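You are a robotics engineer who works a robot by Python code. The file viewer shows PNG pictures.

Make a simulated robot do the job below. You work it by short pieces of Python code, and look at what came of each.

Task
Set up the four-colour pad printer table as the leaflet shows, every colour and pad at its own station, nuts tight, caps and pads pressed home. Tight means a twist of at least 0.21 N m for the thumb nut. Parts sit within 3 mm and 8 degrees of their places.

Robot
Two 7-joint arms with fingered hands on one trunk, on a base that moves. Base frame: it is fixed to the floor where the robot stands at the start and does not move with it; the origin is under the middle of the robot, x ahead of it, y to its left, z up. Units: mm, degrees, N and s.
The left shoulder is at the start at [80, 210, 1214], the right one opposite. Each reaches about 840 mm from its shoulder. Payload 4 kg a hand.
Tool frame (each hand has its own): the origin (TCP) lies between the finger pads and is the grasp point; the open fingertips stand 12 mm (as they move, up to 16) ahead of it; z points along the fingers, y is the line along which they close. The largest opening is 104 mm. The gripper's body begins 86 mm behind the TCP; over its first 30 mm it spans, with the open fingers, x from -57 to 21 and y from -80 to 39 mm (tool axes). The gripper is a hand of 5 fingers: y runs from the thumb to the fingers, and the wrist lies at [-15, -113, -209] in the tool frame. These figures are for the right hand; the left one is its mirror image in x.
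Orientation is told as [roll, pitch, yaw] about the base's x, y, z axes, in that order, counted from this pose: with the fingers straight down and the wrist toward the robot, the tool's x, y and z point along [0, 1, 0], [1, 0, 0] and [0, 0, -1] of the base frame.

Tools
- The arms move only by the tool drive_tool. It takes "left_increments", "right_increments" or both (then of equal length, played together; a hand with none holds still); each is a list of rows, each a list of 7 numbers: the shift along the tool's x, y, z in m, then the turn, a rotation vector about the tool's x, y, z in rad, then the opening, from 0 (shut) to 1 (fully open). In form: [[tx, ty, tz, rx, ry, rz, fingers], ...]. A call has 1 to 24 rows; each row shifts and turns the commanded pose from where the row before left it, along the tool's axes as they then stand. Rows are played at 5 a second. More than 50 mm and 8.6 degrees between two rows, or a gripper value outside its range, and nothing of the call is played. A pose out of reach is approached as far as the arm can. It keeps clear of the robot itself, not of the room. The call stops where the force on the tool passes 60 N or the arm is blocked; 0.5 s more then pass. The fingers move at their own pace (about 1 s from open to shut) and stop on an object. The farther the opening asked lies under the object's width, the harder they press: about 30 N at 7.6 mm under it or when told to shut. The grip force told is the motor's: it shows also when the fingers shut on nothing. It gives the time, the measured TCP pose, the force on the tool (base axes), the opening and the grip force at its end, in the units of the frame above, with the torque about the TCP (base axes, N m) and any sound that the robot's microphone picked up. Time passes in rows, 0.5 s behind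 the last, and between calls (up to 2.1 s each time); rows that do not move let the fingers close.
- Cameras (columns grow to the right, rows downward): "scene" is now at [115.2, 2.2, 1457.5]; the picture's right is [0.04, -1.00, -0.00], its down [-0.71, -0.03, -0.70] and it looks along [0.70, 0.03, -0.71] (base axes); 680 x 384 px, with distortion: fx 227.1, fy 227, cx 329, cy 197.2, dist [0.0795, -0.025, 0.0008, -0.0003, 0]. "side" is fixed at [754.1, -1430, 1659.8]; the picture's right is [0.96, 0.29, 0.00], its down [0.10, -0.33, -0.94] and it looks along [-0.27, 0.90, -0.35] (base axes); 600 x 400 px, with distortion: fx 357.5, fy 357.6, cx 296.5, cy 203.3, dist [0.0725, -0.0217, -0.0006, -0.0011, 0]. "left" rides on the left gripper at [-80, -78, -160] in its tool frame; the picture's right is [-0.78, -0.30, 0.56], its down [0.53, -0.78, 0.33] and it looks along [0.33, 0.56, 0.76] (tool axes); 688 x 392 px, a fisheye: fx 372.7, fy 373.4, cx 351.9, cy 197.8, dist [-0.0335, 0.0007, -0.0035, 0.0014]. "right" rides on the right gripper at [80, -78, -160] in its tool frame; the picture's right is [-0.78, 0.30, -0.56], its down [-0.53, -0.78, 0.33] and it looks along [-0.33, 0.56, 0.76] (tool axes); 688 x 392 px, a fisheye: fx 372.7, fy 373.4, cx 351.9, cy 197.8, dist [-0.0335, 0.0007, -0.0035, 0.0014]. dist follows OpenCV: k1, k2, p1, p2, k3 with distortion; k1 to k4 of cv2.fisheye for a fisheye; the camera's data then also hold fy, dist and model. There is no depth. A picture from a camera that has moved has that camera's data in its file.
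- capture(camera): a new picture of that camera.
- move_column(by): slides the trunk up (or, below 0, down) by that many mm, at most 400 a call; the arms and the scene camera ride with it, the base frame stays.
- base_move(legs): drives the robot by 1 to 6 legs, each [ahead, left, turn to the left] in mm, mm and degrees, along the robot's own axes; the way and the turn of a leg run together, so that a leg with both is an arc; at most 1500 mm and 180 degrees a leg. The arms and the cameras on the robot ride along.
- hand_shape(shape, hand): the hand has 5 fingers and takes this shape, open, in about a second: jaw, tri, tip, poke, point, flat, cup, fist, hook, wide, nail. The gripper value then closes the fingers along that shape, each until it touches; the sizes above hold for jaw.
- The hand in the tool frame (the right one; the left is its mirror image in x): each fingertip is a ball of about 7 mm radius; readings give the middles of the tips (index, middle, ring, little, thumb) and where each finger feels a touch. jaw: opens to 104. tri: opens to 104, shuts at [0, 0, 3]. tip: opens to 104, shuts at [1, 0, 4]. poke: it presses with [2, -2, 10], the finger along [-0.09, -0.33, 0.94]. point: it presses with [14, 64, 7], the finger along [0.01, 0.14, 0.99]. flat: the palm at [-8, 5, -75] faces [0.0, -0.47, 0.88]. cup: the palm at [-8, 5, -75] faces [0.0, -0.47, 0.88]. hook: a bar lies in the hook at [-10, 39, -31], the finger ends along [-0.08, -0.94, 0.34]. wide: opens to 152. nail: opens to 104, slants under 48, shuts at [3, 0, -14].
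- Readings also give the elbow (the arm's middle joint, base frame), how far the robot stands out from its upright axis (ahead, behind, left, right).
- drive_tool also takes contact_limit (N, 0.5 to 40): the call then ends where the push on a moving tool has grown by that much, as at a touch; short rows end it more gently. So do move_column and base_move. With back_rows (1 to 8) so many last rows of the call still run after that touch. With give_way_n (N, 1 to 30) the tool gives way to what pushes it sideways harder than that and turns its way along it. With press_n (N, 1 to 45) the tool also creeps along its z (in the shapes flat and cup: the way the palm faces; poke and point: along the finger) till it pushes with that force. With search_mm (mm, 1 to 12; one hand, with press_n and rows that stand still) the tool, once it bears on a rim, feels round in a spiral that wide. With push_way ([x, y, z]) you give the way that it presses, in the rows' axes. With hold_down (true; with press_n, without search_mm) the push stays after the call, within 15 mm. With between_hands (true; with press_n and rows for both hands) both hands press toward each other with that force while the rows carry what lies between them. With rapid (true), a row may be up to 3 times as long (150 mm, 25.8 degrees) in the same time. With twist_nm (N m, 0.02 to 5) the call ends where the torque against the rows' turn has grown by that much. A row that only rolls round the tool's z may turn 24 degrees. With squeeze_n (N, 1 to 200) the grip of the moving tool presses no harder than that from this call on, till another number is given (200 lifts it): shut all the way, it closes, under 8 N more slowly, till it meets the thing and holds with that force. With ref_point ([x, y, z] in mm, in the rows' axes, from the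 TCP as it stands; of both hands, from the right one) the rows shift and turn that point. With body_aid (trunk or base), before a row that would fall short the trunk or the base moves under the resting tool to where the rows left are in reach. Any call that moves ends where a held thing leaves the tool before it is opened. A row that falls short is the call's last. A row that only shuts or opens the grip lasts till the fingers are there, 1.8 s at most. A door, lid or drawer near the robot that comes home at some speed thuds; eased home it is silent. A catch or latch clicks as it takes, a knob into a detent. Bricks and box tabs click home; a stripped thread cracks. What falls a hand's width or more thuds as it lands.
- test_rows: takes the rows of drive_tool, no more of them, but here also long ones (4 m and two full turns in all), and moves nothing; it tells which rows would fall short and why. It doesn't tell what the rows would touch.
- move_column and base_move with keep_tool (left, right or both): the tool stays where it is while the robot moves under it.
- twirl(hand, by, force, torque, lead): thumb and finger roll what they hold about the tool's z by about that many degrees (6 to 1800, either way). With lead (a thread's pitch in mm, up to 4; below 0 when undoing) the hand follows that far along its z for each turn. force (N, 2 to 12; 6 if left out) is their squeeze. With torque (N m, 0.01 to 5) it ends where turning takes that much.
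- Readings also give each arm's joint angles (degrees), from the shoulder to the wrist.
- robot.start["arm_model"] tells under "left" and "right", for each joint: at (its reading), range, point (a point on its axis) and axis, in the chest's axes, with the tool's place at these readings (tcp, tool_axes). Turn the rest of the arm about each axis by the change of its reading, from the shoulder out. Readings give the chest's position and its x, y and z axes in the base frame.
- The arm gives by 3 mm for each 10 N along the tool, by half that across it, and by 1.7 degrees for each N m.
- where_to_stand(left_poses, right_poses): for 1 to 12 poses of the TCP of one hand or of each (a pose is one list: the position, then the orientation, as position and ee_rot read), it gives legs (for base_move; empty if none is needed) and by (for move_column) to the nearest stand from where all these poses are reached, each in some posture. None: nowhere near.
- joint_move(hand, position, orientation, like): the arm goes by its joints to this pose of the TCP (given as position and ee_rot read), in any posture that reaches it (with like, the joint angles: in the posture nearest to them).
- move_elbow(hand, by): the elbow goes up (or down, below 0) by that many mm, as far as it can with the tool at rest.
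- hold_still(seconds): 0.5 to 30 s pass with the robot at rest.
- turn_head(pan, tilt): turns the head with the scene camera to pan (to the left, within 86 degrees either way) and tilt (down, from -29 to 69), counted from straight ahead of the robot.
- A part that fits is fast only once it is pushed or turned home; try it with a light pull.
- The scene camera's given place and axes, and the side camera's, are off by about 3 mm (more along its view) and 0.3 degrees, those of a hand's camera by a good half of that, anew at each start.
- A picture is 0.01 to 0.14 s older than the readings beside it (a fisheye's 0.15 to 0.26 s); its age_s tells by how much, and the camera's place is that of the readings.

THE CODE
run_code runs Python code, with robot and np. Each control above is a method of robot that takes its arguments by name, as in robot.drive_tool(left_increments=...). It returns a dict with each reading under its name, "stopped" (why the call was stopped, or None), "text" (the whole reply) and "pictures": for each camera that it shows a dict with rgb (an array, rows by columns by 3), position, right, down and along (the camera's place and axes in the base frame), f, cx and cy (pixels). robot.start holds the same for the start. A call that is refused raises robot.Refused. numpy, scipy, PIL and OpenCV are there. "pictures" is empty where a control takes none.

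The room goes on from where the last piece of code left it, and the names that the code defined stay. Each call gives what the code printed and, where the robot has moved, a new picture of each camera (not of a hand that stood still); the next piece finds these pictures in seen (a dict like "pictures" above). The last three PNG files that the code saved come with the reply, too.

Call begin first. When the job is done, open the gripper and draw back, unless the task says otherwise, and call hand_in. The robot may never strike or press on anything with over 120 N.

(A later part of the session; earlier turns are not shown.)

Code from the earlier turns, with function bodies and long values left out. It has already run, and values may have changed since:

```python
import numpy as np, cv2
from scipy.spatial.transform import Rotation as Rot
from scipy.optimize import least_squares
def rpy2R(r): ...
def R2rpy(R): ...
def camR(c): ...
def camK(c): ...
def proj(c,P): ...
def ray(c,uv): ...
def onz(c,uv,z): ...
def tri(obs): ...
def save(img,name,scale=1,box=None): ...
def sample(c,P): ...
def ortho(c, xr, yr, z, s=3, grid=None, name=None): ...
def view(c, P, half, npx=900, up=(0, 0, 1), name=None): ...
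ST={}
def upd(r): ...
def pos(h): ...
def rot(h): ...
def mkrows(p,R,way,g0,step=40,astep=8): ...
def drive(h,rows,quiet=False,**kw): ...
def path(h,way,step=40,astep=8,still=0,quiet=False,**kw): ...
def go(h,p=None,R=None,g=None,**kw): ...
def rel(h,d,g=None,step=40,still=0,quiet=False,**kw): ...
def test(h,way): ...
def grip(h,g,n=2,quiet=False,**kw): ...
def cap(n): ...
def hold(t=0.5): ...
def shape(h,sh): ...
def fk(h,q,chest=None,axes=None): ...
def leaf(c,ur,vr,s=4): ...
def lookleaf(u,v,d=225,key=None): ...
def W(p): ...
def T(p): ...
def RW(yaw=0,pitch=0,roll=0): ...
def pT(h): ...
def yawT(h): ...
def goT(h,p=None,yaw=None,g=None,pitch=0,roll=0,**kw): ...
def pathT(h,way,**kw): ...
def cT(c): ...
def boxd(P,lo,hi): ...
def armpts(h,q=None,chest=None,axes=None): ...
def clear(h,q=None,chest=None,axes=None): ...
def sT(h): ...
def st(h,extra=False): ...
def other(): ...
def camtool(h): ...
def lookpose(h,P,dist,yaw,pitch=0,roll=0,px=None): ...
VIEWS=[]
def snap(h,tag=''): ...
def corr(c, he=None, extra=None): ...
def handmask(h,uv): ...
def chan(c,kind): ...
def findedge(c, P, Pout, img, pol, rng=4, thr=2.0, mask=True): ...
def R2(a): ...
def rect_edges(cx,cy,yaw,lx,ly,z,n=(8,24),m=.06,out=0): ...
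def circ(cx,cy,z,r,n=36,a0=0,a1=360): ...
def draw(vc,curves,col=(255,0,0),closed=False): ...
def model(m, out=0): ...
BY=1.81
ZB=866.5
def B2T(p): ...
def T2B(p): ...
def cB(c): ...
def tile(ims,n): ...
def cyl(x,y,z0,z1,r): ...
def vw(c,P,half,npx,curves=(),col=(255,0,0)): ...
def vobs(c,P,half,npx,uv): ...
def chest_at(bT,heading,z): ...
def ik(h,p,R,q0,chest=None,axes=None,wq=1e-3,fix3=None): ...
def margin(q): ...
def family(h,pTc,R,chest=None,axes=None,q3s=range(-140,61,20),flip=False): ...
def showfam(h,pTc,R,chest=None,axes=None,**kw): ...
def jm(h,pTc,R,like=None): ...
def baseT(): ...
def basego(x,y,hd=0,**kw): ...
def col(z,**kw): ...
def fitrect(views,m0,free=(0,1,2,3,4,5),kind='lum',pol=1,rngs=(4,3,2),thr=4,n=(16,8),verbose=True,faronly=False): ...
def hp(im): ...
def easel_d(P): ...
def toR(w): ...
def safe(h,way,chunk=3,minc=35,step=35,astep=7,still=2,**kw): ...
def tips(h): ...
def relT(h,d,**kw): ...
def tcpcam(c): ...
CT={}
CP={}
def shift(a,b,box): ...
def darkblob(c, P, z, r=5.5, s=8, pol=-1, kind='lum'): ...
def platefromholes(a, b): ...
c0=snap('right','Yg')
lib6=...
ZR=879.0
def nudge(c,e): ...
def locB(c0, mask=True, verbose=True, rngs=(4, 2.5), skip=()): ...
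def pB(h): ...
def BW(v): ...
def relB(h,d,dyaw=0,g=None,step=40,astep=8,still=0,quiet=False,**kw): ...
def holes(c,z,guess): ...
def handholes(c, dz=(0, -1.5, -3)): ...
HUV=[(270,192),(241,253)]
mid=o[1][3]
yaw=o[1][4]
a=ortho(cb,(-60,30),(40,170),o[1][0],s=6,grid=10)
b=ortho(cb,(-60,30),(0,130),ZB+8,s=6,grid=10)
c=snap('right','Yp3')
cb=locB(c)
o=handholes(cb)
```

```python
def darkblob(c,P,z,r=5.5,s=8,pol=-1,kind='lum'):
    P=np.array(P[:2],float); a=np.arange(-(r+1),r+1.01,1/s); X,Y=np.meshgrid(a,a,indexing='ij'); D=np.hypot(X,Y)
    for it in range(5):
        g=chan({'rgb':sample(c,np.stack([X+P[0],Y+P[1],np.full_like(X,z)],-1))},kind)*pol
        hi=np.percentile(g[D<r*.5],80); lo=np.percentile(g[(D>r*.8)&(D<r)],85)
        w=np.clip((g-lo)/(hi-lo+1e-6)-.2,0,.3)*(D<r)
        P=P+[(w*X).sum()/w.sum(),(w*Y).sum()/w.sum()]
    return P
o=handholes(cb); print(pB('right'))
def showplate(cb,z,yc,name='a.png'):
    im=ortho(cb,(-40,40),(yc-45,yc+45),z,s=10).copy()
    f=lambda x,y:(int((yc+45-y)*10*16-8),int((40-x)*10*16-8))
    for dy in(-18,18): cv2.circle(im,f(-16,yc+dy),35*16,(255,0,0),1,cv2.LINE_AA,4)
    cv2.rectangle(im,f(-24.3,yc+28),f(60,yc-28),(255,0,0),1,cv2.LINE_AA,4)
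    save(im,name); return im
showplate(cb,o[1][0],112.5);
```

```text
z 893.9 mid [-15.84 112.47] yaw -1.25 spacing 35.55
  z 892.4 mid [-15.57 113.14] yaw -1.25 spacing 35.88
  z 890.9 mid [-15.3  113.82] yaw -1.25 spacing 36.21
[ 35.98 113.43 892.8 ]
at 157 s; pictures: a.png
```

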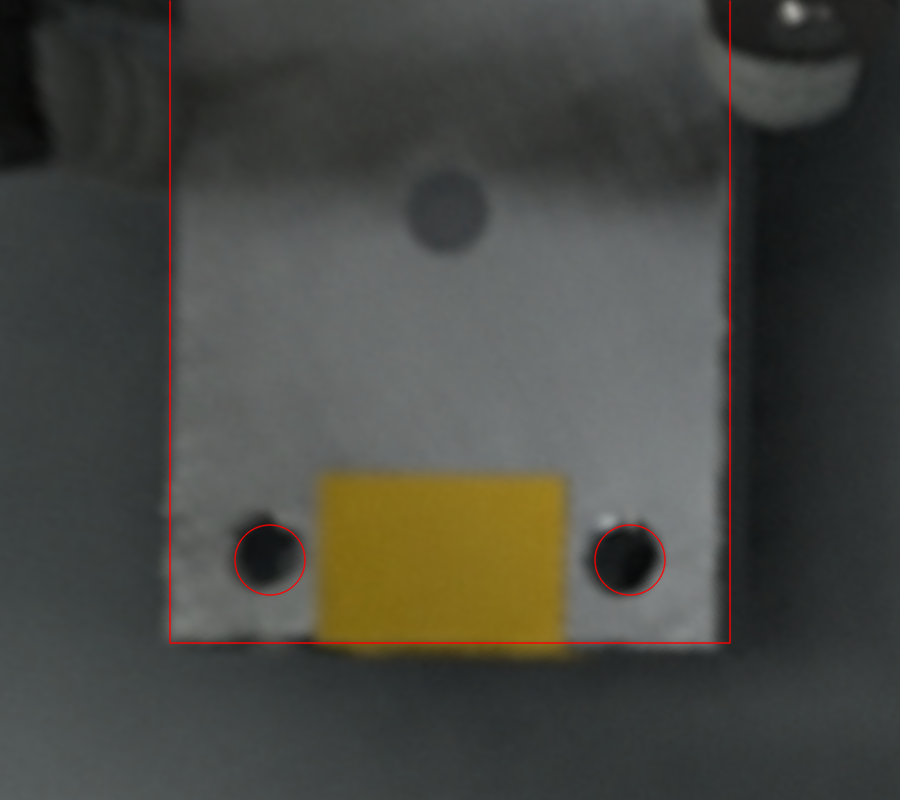

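```python
relB('right',(-0.4,0,-5),0.8,step=3,still=3)
c=snap('right','Yp4'); cb=locB(c); o=handholes(cb)
relB('right',(0,0,-15),step=1,contact_limit=2.5)
hold(.5); sT('right')
c=snap('right','Yp5'); cb=locB(c); o=handholes(cb); showplate(cb,o[1][0],112.5);
```

```text
right T [631.3  25.6 888.5] rpy [0.1, 0.2] 91.2 F [ 0.7  0.7 -5.7] M [-0.01 -0.01 -0.03] w 46.9 g 18.3 q [ 24  39 -94  56  86 -41 -72] elb [ 466. -292. 1231.] {'easel': 251, 'at': 35, 'table': 89, 'wall': 419} | None
   > right_mean force: [0.08, 0.12, -5.13]
   > right_touch: [[8.9, 27.9, 4.5], [-8.1, 26.8, 3.9], -, -, [0.7, -29.3, 3.7]]
locB [ 0.15  0.91 -0.19  0.1   0.07  0.03] [(0, 31), (1, 29), (3, 10), (4, 24), (7, 21)] med 0.26
  z 888.8 mid [-16.02 112.74] yaw -1.84 spacing 35.64
  z 887.3 mid [-15.77 113.42] yaw -1.83 spacing 35.97
  z 885.8 mid [-15.52 114.11] yaw -1.83 spacing 36.30
right T [631.3  24.3 882.1] rpy [0.0, 0.3] 91.2 F [ 1.3  2.  -4.1] M [-0.03  0.02 -0.05] w 46.9 g 18.3 q [ 24  39 -94  54  86 -41 -73] elb [ 466. -286. 1226.] {'easel': 252, 'at': 35, 'table': 84, 'wall': 418} | stopped in row 7 (right hand): the force on the tool changed by as much as was asked; the commanded pose now lies on the row's line, as far along as the tool got
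   > right_touch: [[8.3, 28.1, 3.9], [-9.0, 26.8, 4.6], -, -, [-0.4, -29.3, 2.2]]
   > stopped in row 7 (right hand): the force on the tool changed by as much as was asked; the commanded pose now lies on the row's line, as far along as the tool got
right T [630.4  24.6 884.5] rpy [0.0, 0.3] 91.2 F [ 2.   1.8 -3.7] M [-0.01  0.02 -0.11] w 46.9 g 18.0 q [ 24  38 -94  55  86 -41 -73] elb [ 466. -289. 1229.] {'easel': 252, 'at': 35, 'table': 83, 'wall': 417} | None
   > right_mean force: [1.7, 2.01, -3.91]
   > right_touch: [[8.8, 28.8, 3.8], [-9.1, 27.9, 5.0], -, -, [0.3, -27.6, 3.5]]
locB [-0.25  0.37  0.36  0.05  0.07 -0.02] [(0, 31), (1, 29), (3, 10), (4, 24), (7, 21)] med 0.27
  z 883.8 mid [-15.37 113.08] yaw -1.44 spacing 36.27
  z 882.3 mid [-15.11 113.77] yaw -1.43 spacing 36.61
  z 880.8 mid [-14.84 114.46] yaw -1.43 spacing 36.94
at 161 s; pictures: scene, right, side, a.png
```

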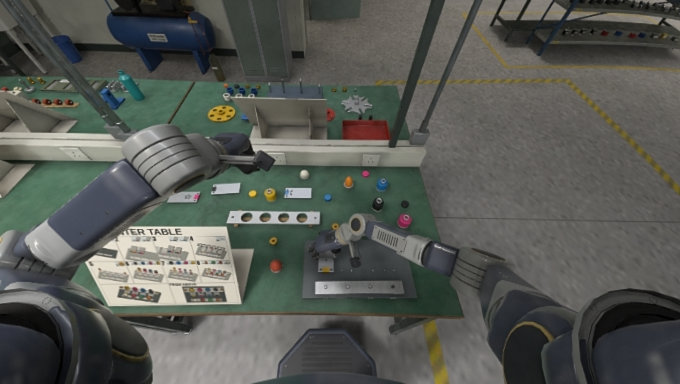

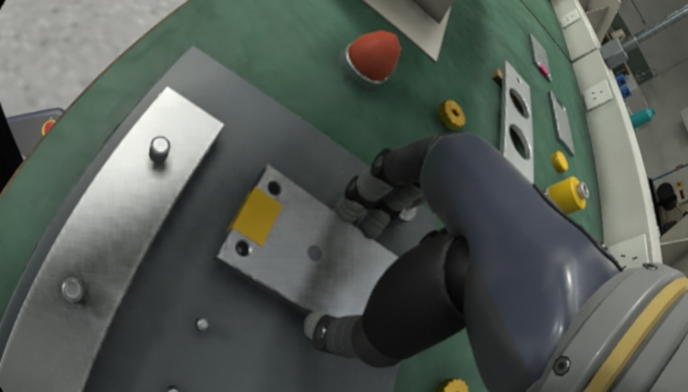

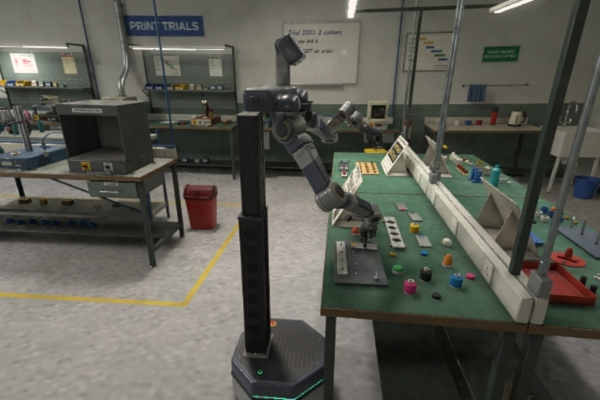

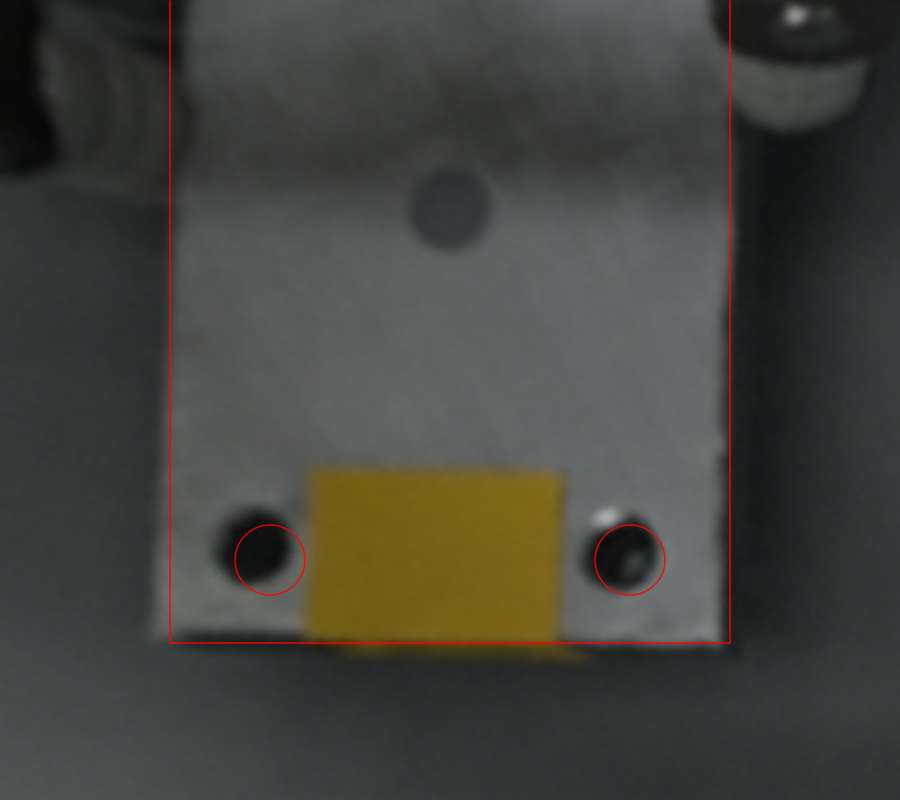

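```python
def FB(h): return T(ST.get(h+'_mean force',ST[h+'_force']))@R2(BY)
def MB(h): return T(ST[h+'_moment'])@R2(BY)
def comply(h,n,dz=-1.0,k=.25,w=0,fmax=4,mx=.8,show=None):
    for i in range(n):
        F=FB(h); d=np.clip(k*F[:2]*(np.abs(F[:2])>.4),-mx,mx)
        if F[2]+w>fmax: print('bears',F[2]+w); break
        relB(h,(d[0],d[1],dz),still=4,quiet=True)
        print(i,np.round(pB(h),1),'F',np.round(FB(h),1),'M',np.round(MB(h),2),'w',ST[h+'_width'],ST['stopped'] or '', show() if show else '')
def tabpos(kind='yel'):
    c=cap('right'); I=chan(c,kind)[170:270,220:310]; M=(I>I.max()*.5)*1.
    return np.round([(M*np.arange(M.shape[1])).sum()/M.sum(),(M*np.arange(M.shape[0])[:,None]).sum()/M.sum()],1)
print(tabpos())
comply('right',1,dz=0,w=5.3,show=tabpos)
comply('right',4,dz=-1,w=5.3,show=tabpos)
c=snap('right','Yp6'); cb=locB(c); o=handholes(cb,(1.5,0,-1.5)); showplate(cb,o[1][0],112.5);
```

```text
[36.6 46. ]
0 [ 35.8 110.9 884.5] F [ 1.9  1.6 -3.7] M [-0.01 -0.01 -0.07] w 47.2  [37.2 45.7]
0 [ 35.8 111.9 883.2] F [-0.8  0.9 -2.5] M [ 0.09  0.05 -0.05] w 47.2  [36.4 45.7]
1 [ 35.8 111.9 882.9] F [-0.8  0.9  0.9] M [ 0.02  0.05 -0.04] w 47.1  [36.5 45.5]
bears 6.22
locB [ 0.67 -0.5   0.5   0.01  0.1  -0.06] [(0, 30), (1, 29), (3, 10), (4, 23), (7, 21)] med 0.31
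  z 884.6 mid [-15.53 112.82] yaw -1.25 spacing 36.19
  z 883.1 mid [-15.26 113.51] yaw -1.25 spacing 36.53
  z 881.6 mid [-15.   114.21] yaw -1.25 spacing 36.87
at 164 s; pictures: scene, side, a.png
```

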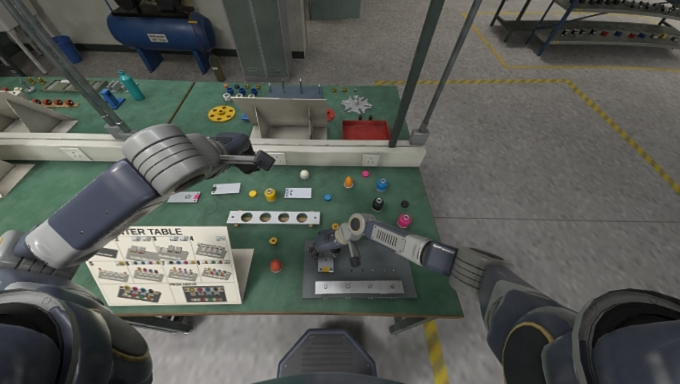

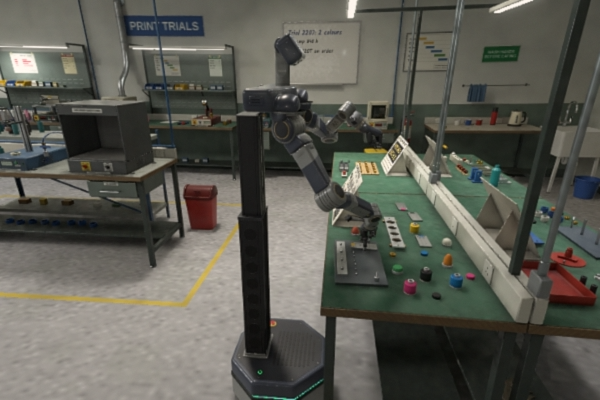

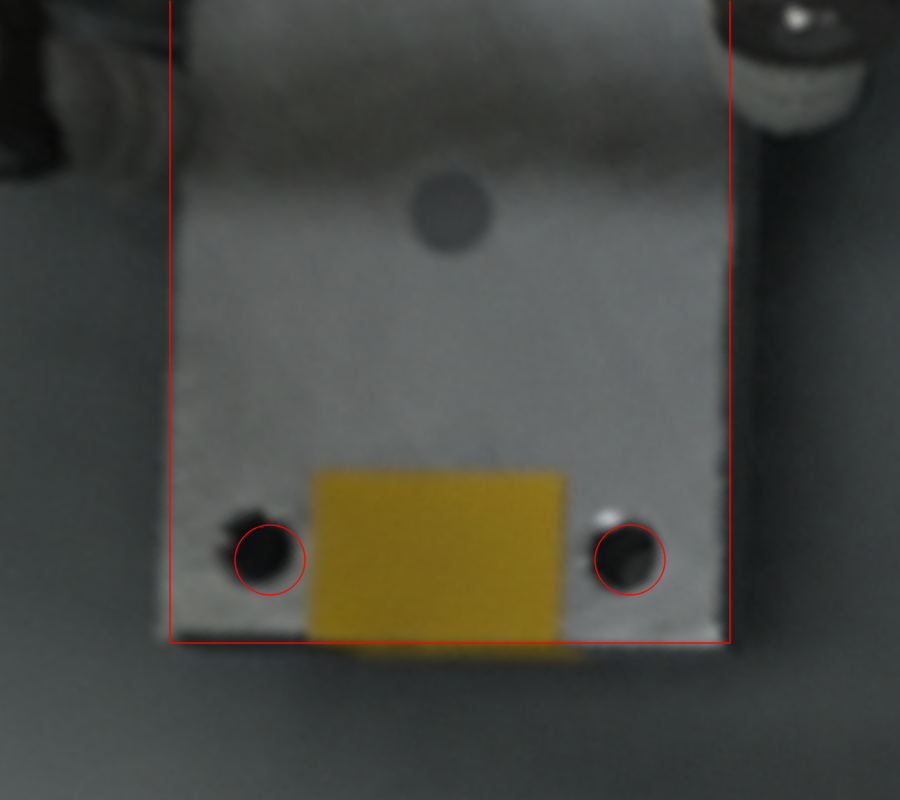

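```python
vs=[v for v in VIEWS if v['tag'] in('Yp','Yp2')]
ims=[]
for v in vs:
    cb=locB(v); print(cb['position'])
    for y in (130.5,94.5,55.5,19.5):
        vc=view(cb,(-16,y,ZB+5),9,330,up=(1,0,0)); vc['rgb']=np.clip((vc['rgb'].astype(float)-20)*2.2,0,255).astype(np.uint8)
        ims.append(draw(vc,cyl(-16,y,866.3,874.3,3)))
save(tile(ims,4),'a.png')
v=VIEWS[-1]; save(np.clip(v['rgb'].astype(float)*1.8,0,255).astype(np.uint8),'b.png',8,(205,155,335,285))
```

```text
locB [0.3  0.34 0.98 0.14 0.05 0.07] [(0, 33), (1, 35), (3, 10), (4, 25), (7, 23)] med 0.21
[ -25.9    33.57 1097.8 ]
locB [-0.45  0.32  1.02  0.01  0.1  -0.16] [(0, 27), (1, 31), (3, 10), (4, 22), (7, 24)] med 0.27
[ -32.69   37.26 1056.25]
at 164 s; pictures: a.png, b.png
```

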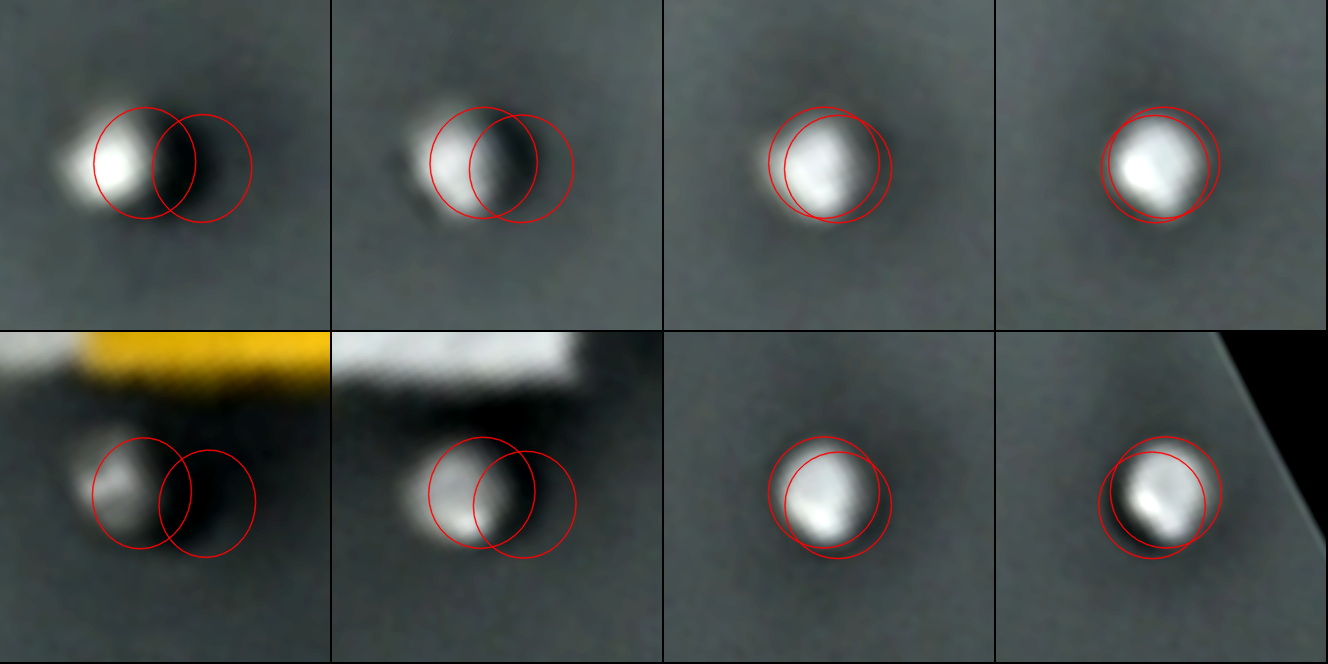

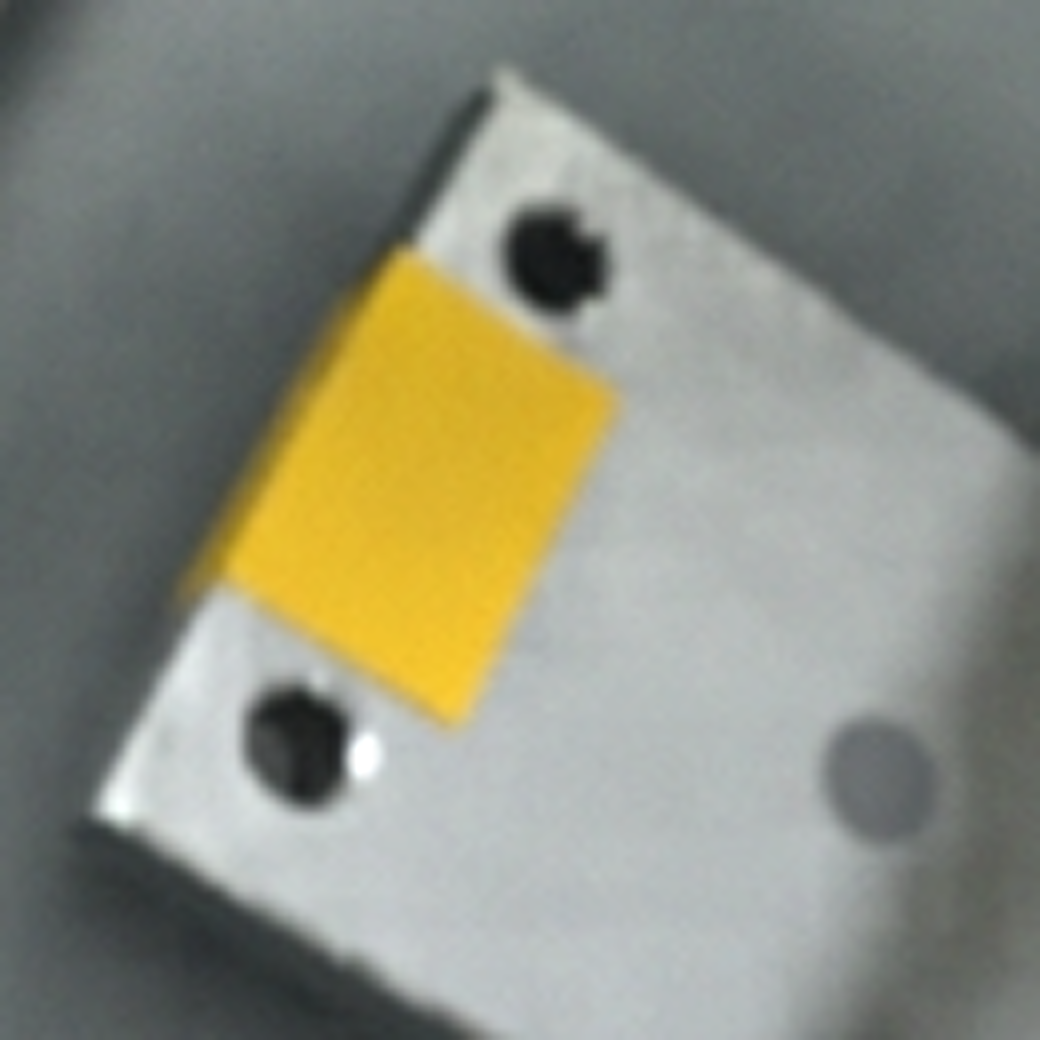

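```python
def meas(yc,zg=None,show=True):
    c=snap('right','pl'); cb=locB(c,verbose=False)
    tc=cb['position']-camR(cb)@CT['right'].T@CP['right']
    z=tc[2] if zg is None else zg
    for it in range(2):
        g=[onz(cb,uv,z) for uv in HUV]; r=holes(cb,z,g)
        if zg is None: z=cb['position'][2]-(cb['position'][2]-z)*36.0/r[4]
    print('holes mid',r[2],'err',r[2]-[-16,yc],'yaw %.2f z %.1f spacing %.2f'%(r[3],z,r[4]),'tcp',tc)
    if show: showplate(cb,z,yc)
    return r[2]-[-16,yc],r[3],z
relB('right',(0,0,3),step=1,still=4)
e,yw,z=meas(112.5)
relB('right',(-e[0],-e[1]-0.9*yw,0),-yw,still=4)
e,yw,z=meas(112.5)
```

```text
right T [631.6  26.3 885.7] rpy [0.0, 0.4] 91.2 F [-0.2  0.2 -4. ] M [0.01 0.06 0.02] w 47.1 g 18.0 q [ 24  39 -94  54  86 -41 -73] elb [ 467. -288. 1231.] {'easel': 252, 'at': 35, 'table': 85, 'wall': 417} | None
   > right_mean force: [0.03, 0.33, -5.29]
   > right_touch: [[8.9, 27.7, 3.8], [-8.8, 27.9, 4.3], -, -, [-0.2, -28.1, 3.4]]
holes mid [-14.77 112.22] err [ 1.23 -0.28] yaw -1.33 z 885.7 spacing 36.00 tcp [ 37.24 112.89 885.08]
right T [630.2  27.2 885.2] rpy [0.1, 0.2] 92.6 F [ 0.9  1.3 -5.8] M [ 0.02 -0.02  0.  ] w 47.1 g 18.8 q [ 23  39 -93  54  87 -42 -74] elb [ 469. -285. 1229.] {'easel': 250, 'at': 35, 'table': 85, 'wall': 417} | None
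   > right_mean force: [0.3, 0.58, -5.1]
   > right_touch: [[8.7, 27.4, 3.8], [-9.4, 28.1, 4.4], -, -, [0.3, -27.4, 3.2]]
holes mid [-16.9  112.75] err [-0.9   0.25] yaw 0.13 z 885.5 spacing 36.00 tcp [ 35.02 114.65 885.31]
at 167 s; pictures: scene, side, a.png
```

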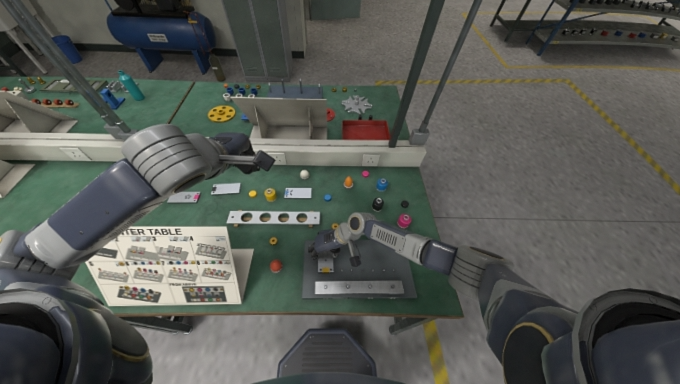

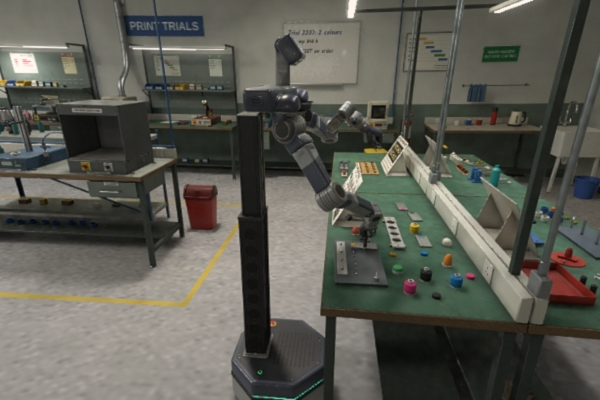

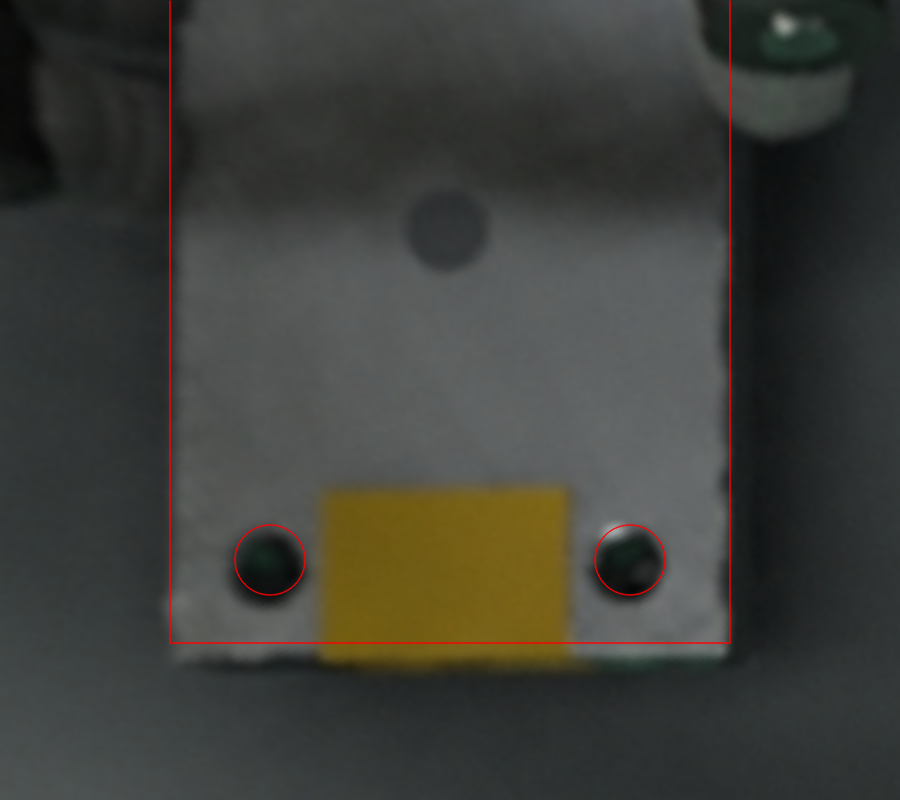

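```python
relB('right',(0.8,-0.1,0),still=4,quiet=True)
e,yw,z=meas(112.5)
for i in range(4):
    comply('right',1,dz=-1.2,w=5.3,fmax=3)
    e,yw,z=meas(112.5)
```

```text
holes mid [-16.52 112.49] err [-0.52 -0.01] yaw 0.16 z 885.3 spacing 36.00 tcp [ 35.29 114.28 885.19]
0 [ 37.2 113.3 883.9] F [-0.3  0.2 -4.8] M [ 0.04  0.03 -0.04] w 47.1  
holes mid [-15.61 112.33] err [ 0.39 -0.17] yaw 0.05 z 885.2 spacing 36.00 tcp [ 36.26 114.23 883.9 ]
0 [ 37.3 114.3 882.1] F [-0.   0.  -5.2] M [-0.02 -0.02 -0.05] w 47.1  
holes mid [-15.8  113.09] err [0.2  0.59] yaw 0.10 z 882.1 spacing 36.00 tcp [ 36.02 114.92 882.19]
0 [ 37.  114.8 880.2] F [-0.4 -0.4 -4.8] M [ 0.03 -0.02 -0.02] w 47.1  
holes mid [-15.8  113.37] err [0.2  0.87] yaw 0.33 z 881.0 spacing 36.00 tcp [ 36.12 115.46 881.05]
0 [ 37.  114.7 880.1] F [-0.5  0.3 -4.8] M [ 0.01 -0.01 -0.02] w 47.1  
holes mid [-15.69 113.46] err [0.31 0.96] yaw 0.01 z 879.6 spacing 36.00 tcp [ 36.11 115.2  880.89]
at 172 s; pictures: scene, right, side, a.png
```

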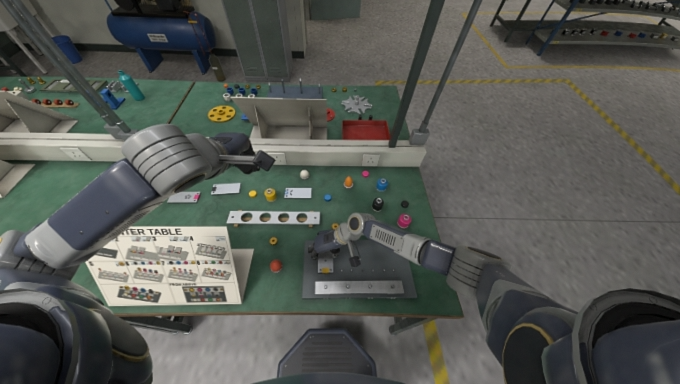

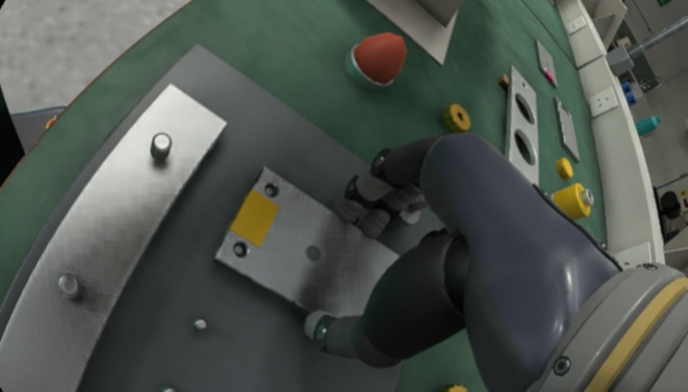

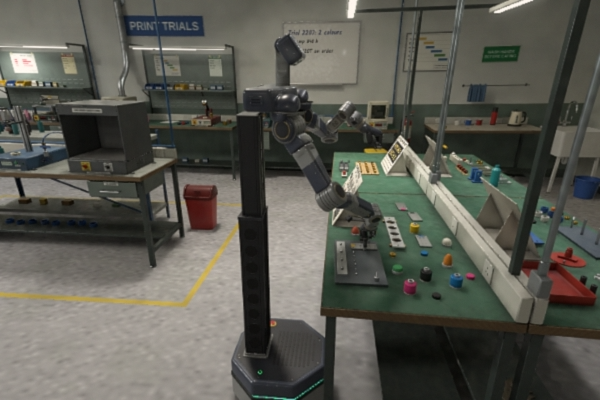

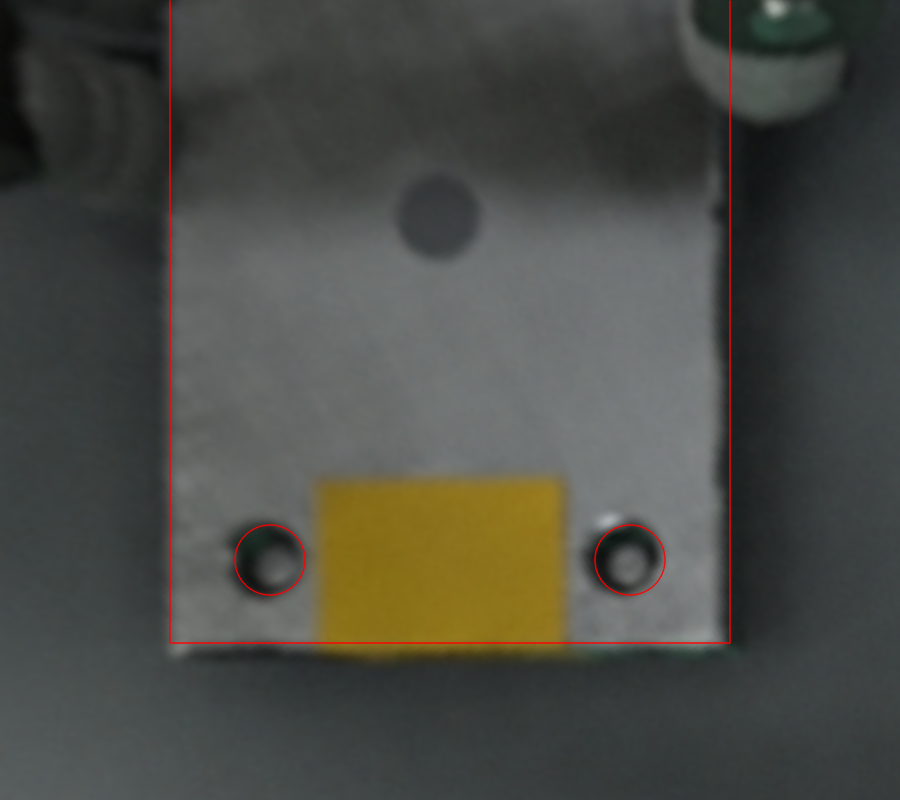

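```python
comply('right',6,dz=-1.0,w=5.3,fmax=4)
grip('right',60/104,n=4); tips('right')
relB('right',(0,0,20),step=5,contact_limit=6)
relB('right',(0,-20,40),step=15,still=3)
c=snap('right','Ydone'); cb=locB(c); showplate(cb,876.3,112.5);
```

```text
0 [ 36.4 114.3 880.6] F [-1.1 -0.5 -2. ] M [ 0.02  0.02 -0.01] w 47.2  
1 [ 36.4 114.1 880.3] F [-1.   0.5  0.9] M [ 0.05 -0.02 -0.05] w 47.2  
bears 6.21
right T [631.4  26.1 880.2] rpy [0.1, 0.2] 92.6 F [-0.1  0.2 -0.1] M [ 0.01  0.01 -0.02] w 61.4 g 0.0 q [ 22  38 -92  52  87 -42 -75] elb [ 469. -284. 1228.] {'easel': 251, 'at': 35, 'table': 80, 'wall': 416} | None
   > right_mean force: [-0.18, 0.29, -0.71]
[[9.2, 38.3, 3.0], [-7.8, 37.9, 4.7], [-24.4, -6.9, -55.5], [-35.9, -8.2, -61.7], [-0.2, -38.3, 2.7]]
right T [631.   27.8 896.4] rpy [0.1, 0.2] 92.6 F [-0.6  0.1  1.1] M [ 0.   -0.04 -0.04] w 61.3 g 0.1 q [ 24  40 -93  57  85 -43 -71] elb [ 470. -293. 1233.] {'easel': 249, 'at': 35, 'table': 96, 'wall': 419} | None
right T [631.    7.6 939. ] rpy [0.1, 0.2] 92.6 F [-0.3  0.1  0. ] M [ 0.02 -0.05  0.02] w 61.3 g 0.1 q [ 33  43 -97  68  82 -47 -65] elb [ 465. -324. 1247.] {'easel': 270, 'at': 35, 'table': 138, 'wall': 430} | None
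   > right_mean force: [-0.16, 0.13, 0.31]
locB [-0.23  0.38  0.38  0.08  0.06  0.04] [(0, 42), (1, 36), (3, 10), (4, 33), (7, 22)] med 0.18
at 181 s; pictures: scene, right, side, a.png
```

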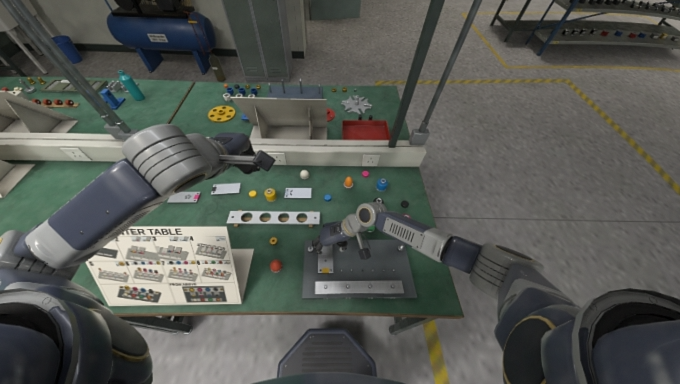

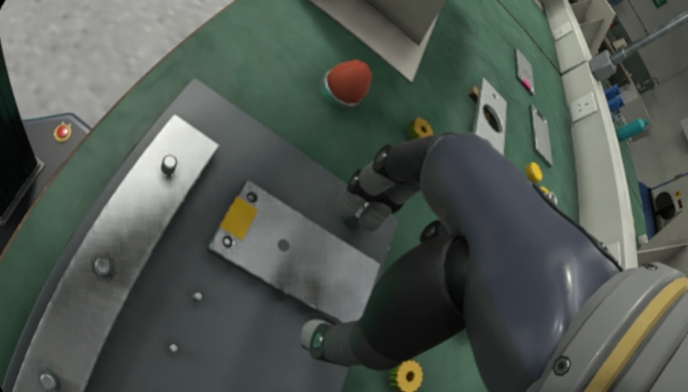

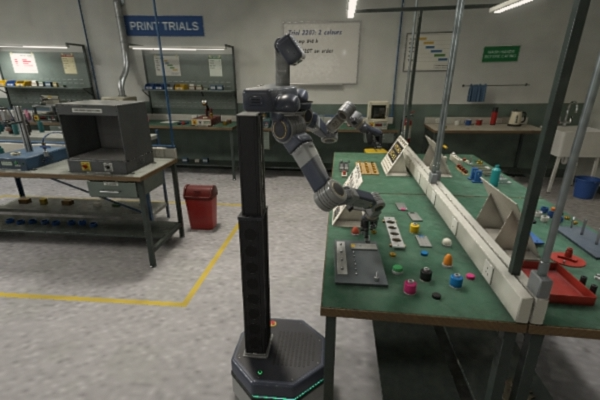

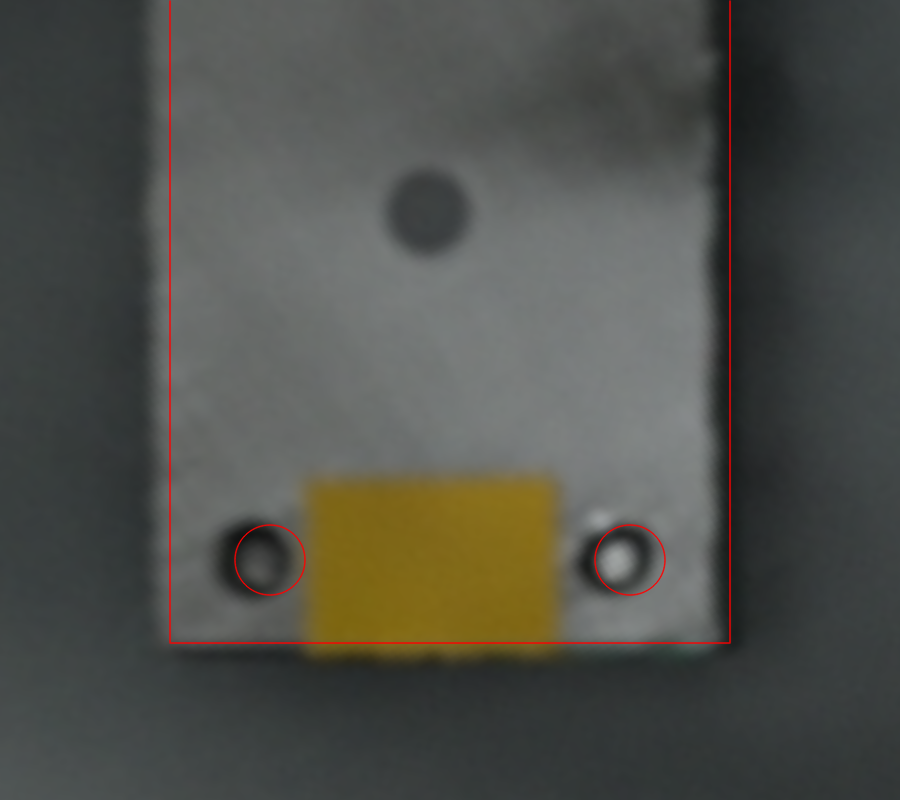

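```python
ZB=869.0; ZP=879.0
grip('right',72/104,n=2,quiet=True)
safe('right',[((580,-200,975),105),((517,-300,985),130)],chunk=6)
basego(325,85); upd(robot.base_move(legs=[[0,0,45]])); print(baseT()); sT('right'); sT('left')
basego(396,555,46); sT('right'); sT('left')
col(1420)
showfam('right',(898,651,862),RW(181.5),q3s=range(-140,-59,20))
c=snap('right','M'); ortho(corr(c),(760,1020),(400,760),860,s=3,grid=50,name='a.png');
```

```text
min easel 453 | right T [ 517.7 -300.2  985. ] rpy [-0.4, -0.2] 129.7 F [1.1 0.  0.4] M [ 0.01 -0.01  0.02] w 73.1 g 0.0 q [  79   60 -114   78   95  -83 -126] elb [ 336. -458. 1320.] {'easel': 576, 'at': 35, 'table': 184, 'wall': 504} | None
   > right_mean force: [-0.03, -0.35, 0.01]
base [324.71  86.23   1.1 ] None
[321.82  86.53  47.1 ]
right T [756.4  85.1 984.2] rpy [-0.1, 0.0] -183.7 F [-0.3  0.8  0.6] M [-0.   -0.01 -0.02] w 73.1 g 0.1 q [  79   60 -114   78   95  -83 -126] elb [ 747. -156. 1323.] {'easel': 217, 'at': 35, 'table': 184, 'wall': 283} | None
left T [ 504.5  541.  1299.8] rpy [0.0, -10.1] 47.0 F [-0.3  0.2  0.8] M [-0.03  0.02  0.01] w 0.0 g 0.1 q [ 55  67 -71 128  40 -94  55] elb [ 149.  552. 1343.] {'easel': 252, 'at': 35, 'table': 473, 'wall': 720} | None
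base [399.43 556.09  46.6 ] None
right T [832.1 551.5 984.6] rpy [-0.1, -0.2] -184.1 F [-0.7  0.3  1. ] M [-0.01 -0.03  0.03] w 73.1 g 0.1 q [  79   60 -114   78   95  -83 -126] elb [ 820.  311. 1319.] {'easel': 173, 'at': 35, 'table': 184, 'wall': 226} | None
left T [ 582.2 1009.7 1298.8] rpy [0.0, -10.2] 46.6 F [0.1 0.6 0.4] M [-0.   -0.01 -0.02] w 0.0 g 0.2 q [ 55  67 -71 128  40 -94  55] elb [ 230. 1024. 1342.] {'easel': 315, 'at': 36, 'table': 432, 'wall': 655} | None
chest [299.5, 617.7, 1420.5] None
   [  32   63 -140   29  147  -74 -153] elb [ 875.  525. 1298.] m 7 {'easel': 201, 'at': 4, 'table': 60, 'wall': 95}
   [  32   63 -140   29  -33   74   27] elb [ 875.  525. 1298.] m 7 {'easel': 201, 'at': 4, 'table': 60, 'wall': 95}
   [  36   58 -120   29  124  -78 -148] elb [ 867.  498. 1273.] m 24 {'easel': 188, 'at': 4, 'table': 60, 'wall': 95}
   [  36   58 -120   29  -56   78   32] elb [ 867.  498. 1273.] m 27 {'easel': 188, 'at': 4, 'table': 60, 'wall': 95}
   [  39   53 -100   29  102  -83 -146] elb [ 850.  483. 1245.] m 26 {'easel': 169, 'at': 5, 'table': 60, 'wall': 95}
   [  39   53 -100   29  -78   83   34] elb [ 850.  483. 1245.] m 27 {'easel': 169, 'at': 5, 'table': 60, 'wall': 95}
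   [  39   48  -80   29   82  -89 -146] elb [ 829.  480. 1218.] m 26 {'easel': 147, 'at': 6, 'table': 60, 'wall': 95}
   [ 39  48 -80  29 -98  89  34] elb [ 829.  480. 1218.] m 26 {'easel': 147, 'at': 6, 'table': 60, 'wall': 95}
   [  36   44  -60   29   64  -93 -147] elb [ 807.  487. 1197.] m 22 {'easel': 124, 'at': 6, 'table': 60, 'wall': 95}
   [  36   44  -60   29 -116   93   33] elb [ 807.  487. 1197.] m 22 {'easel': 125, 'at': 6, 'table': 60, 'wall': 95}
at 194 s; pictures: scene, right, left, side, a.png
```

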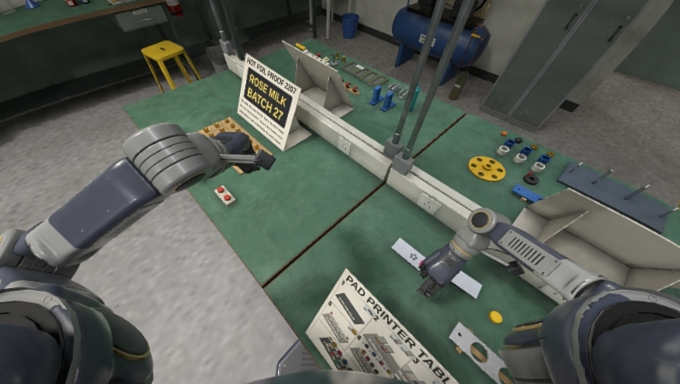

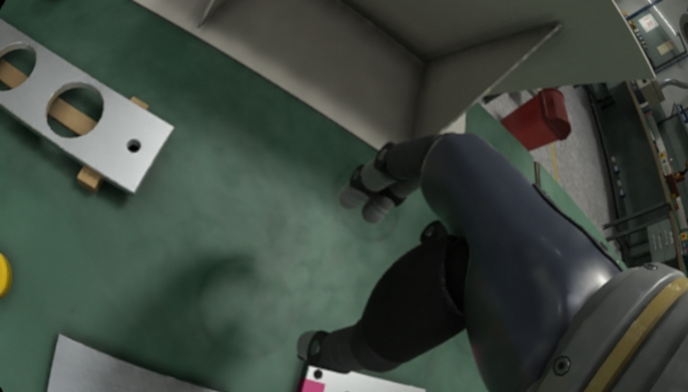

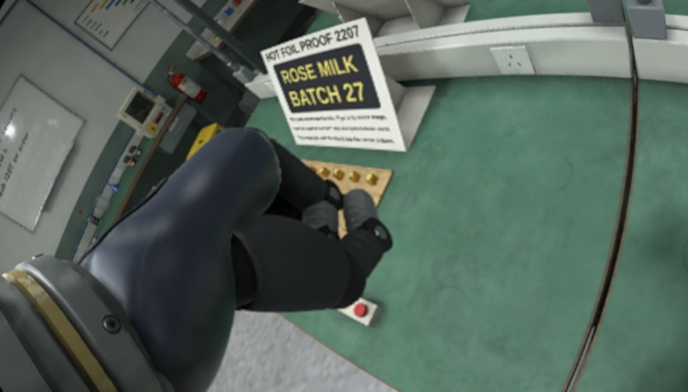

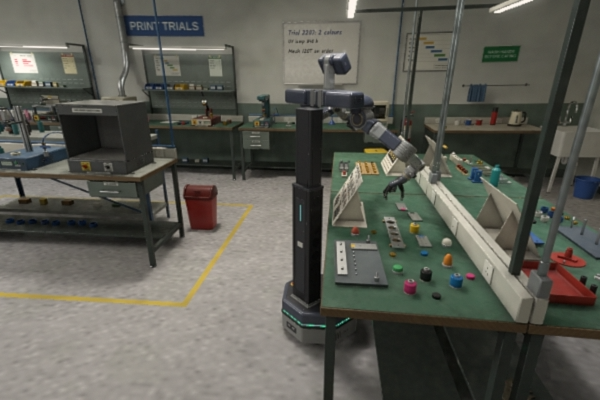

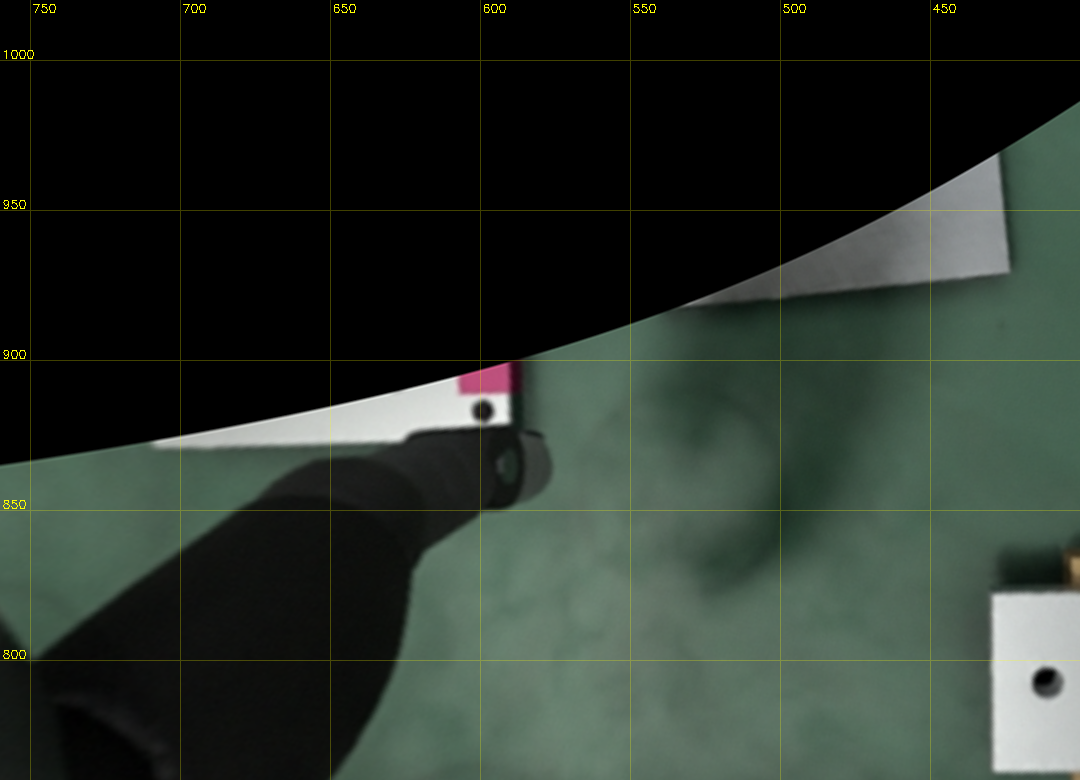

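```python
safe('right',[((899,651,895),181.5)],still=4)
c=corr(snap('right','M2'))
ha=darkblob(c,(918.5,601),860); hb=darkblob(c,(883,600),860); ctr,ang,sp=platefromholes(ha,hb); print(ha,hb,ctr,ang,sp)
ortho(c,(850,950),(570,730),860,s=6,grid=10,name='a.png');
```

```text
min easel 178 | right T [899.7 650.8 893.1] rpy [0.2, 0.1] -178.7 F [ 0.3 -0.1  0.1] M [ 0.02  0.02 -0.01] w 73.1 g 0.1 q [  45   56 -100   41  100  -86 -140] elb [ 858.  453. 1252.] {'easel': 178, 'at': 5, 'table': 93, 'wall': 118} | None
   > right_mean force: [0.08, 0.4, -0.22]
[919.4  601.58] [883.05 601.29] [900.81 652.93] -89.53867698900339 36.352742616049994
at 196 s; pictures: scene, right, side, a.png
```

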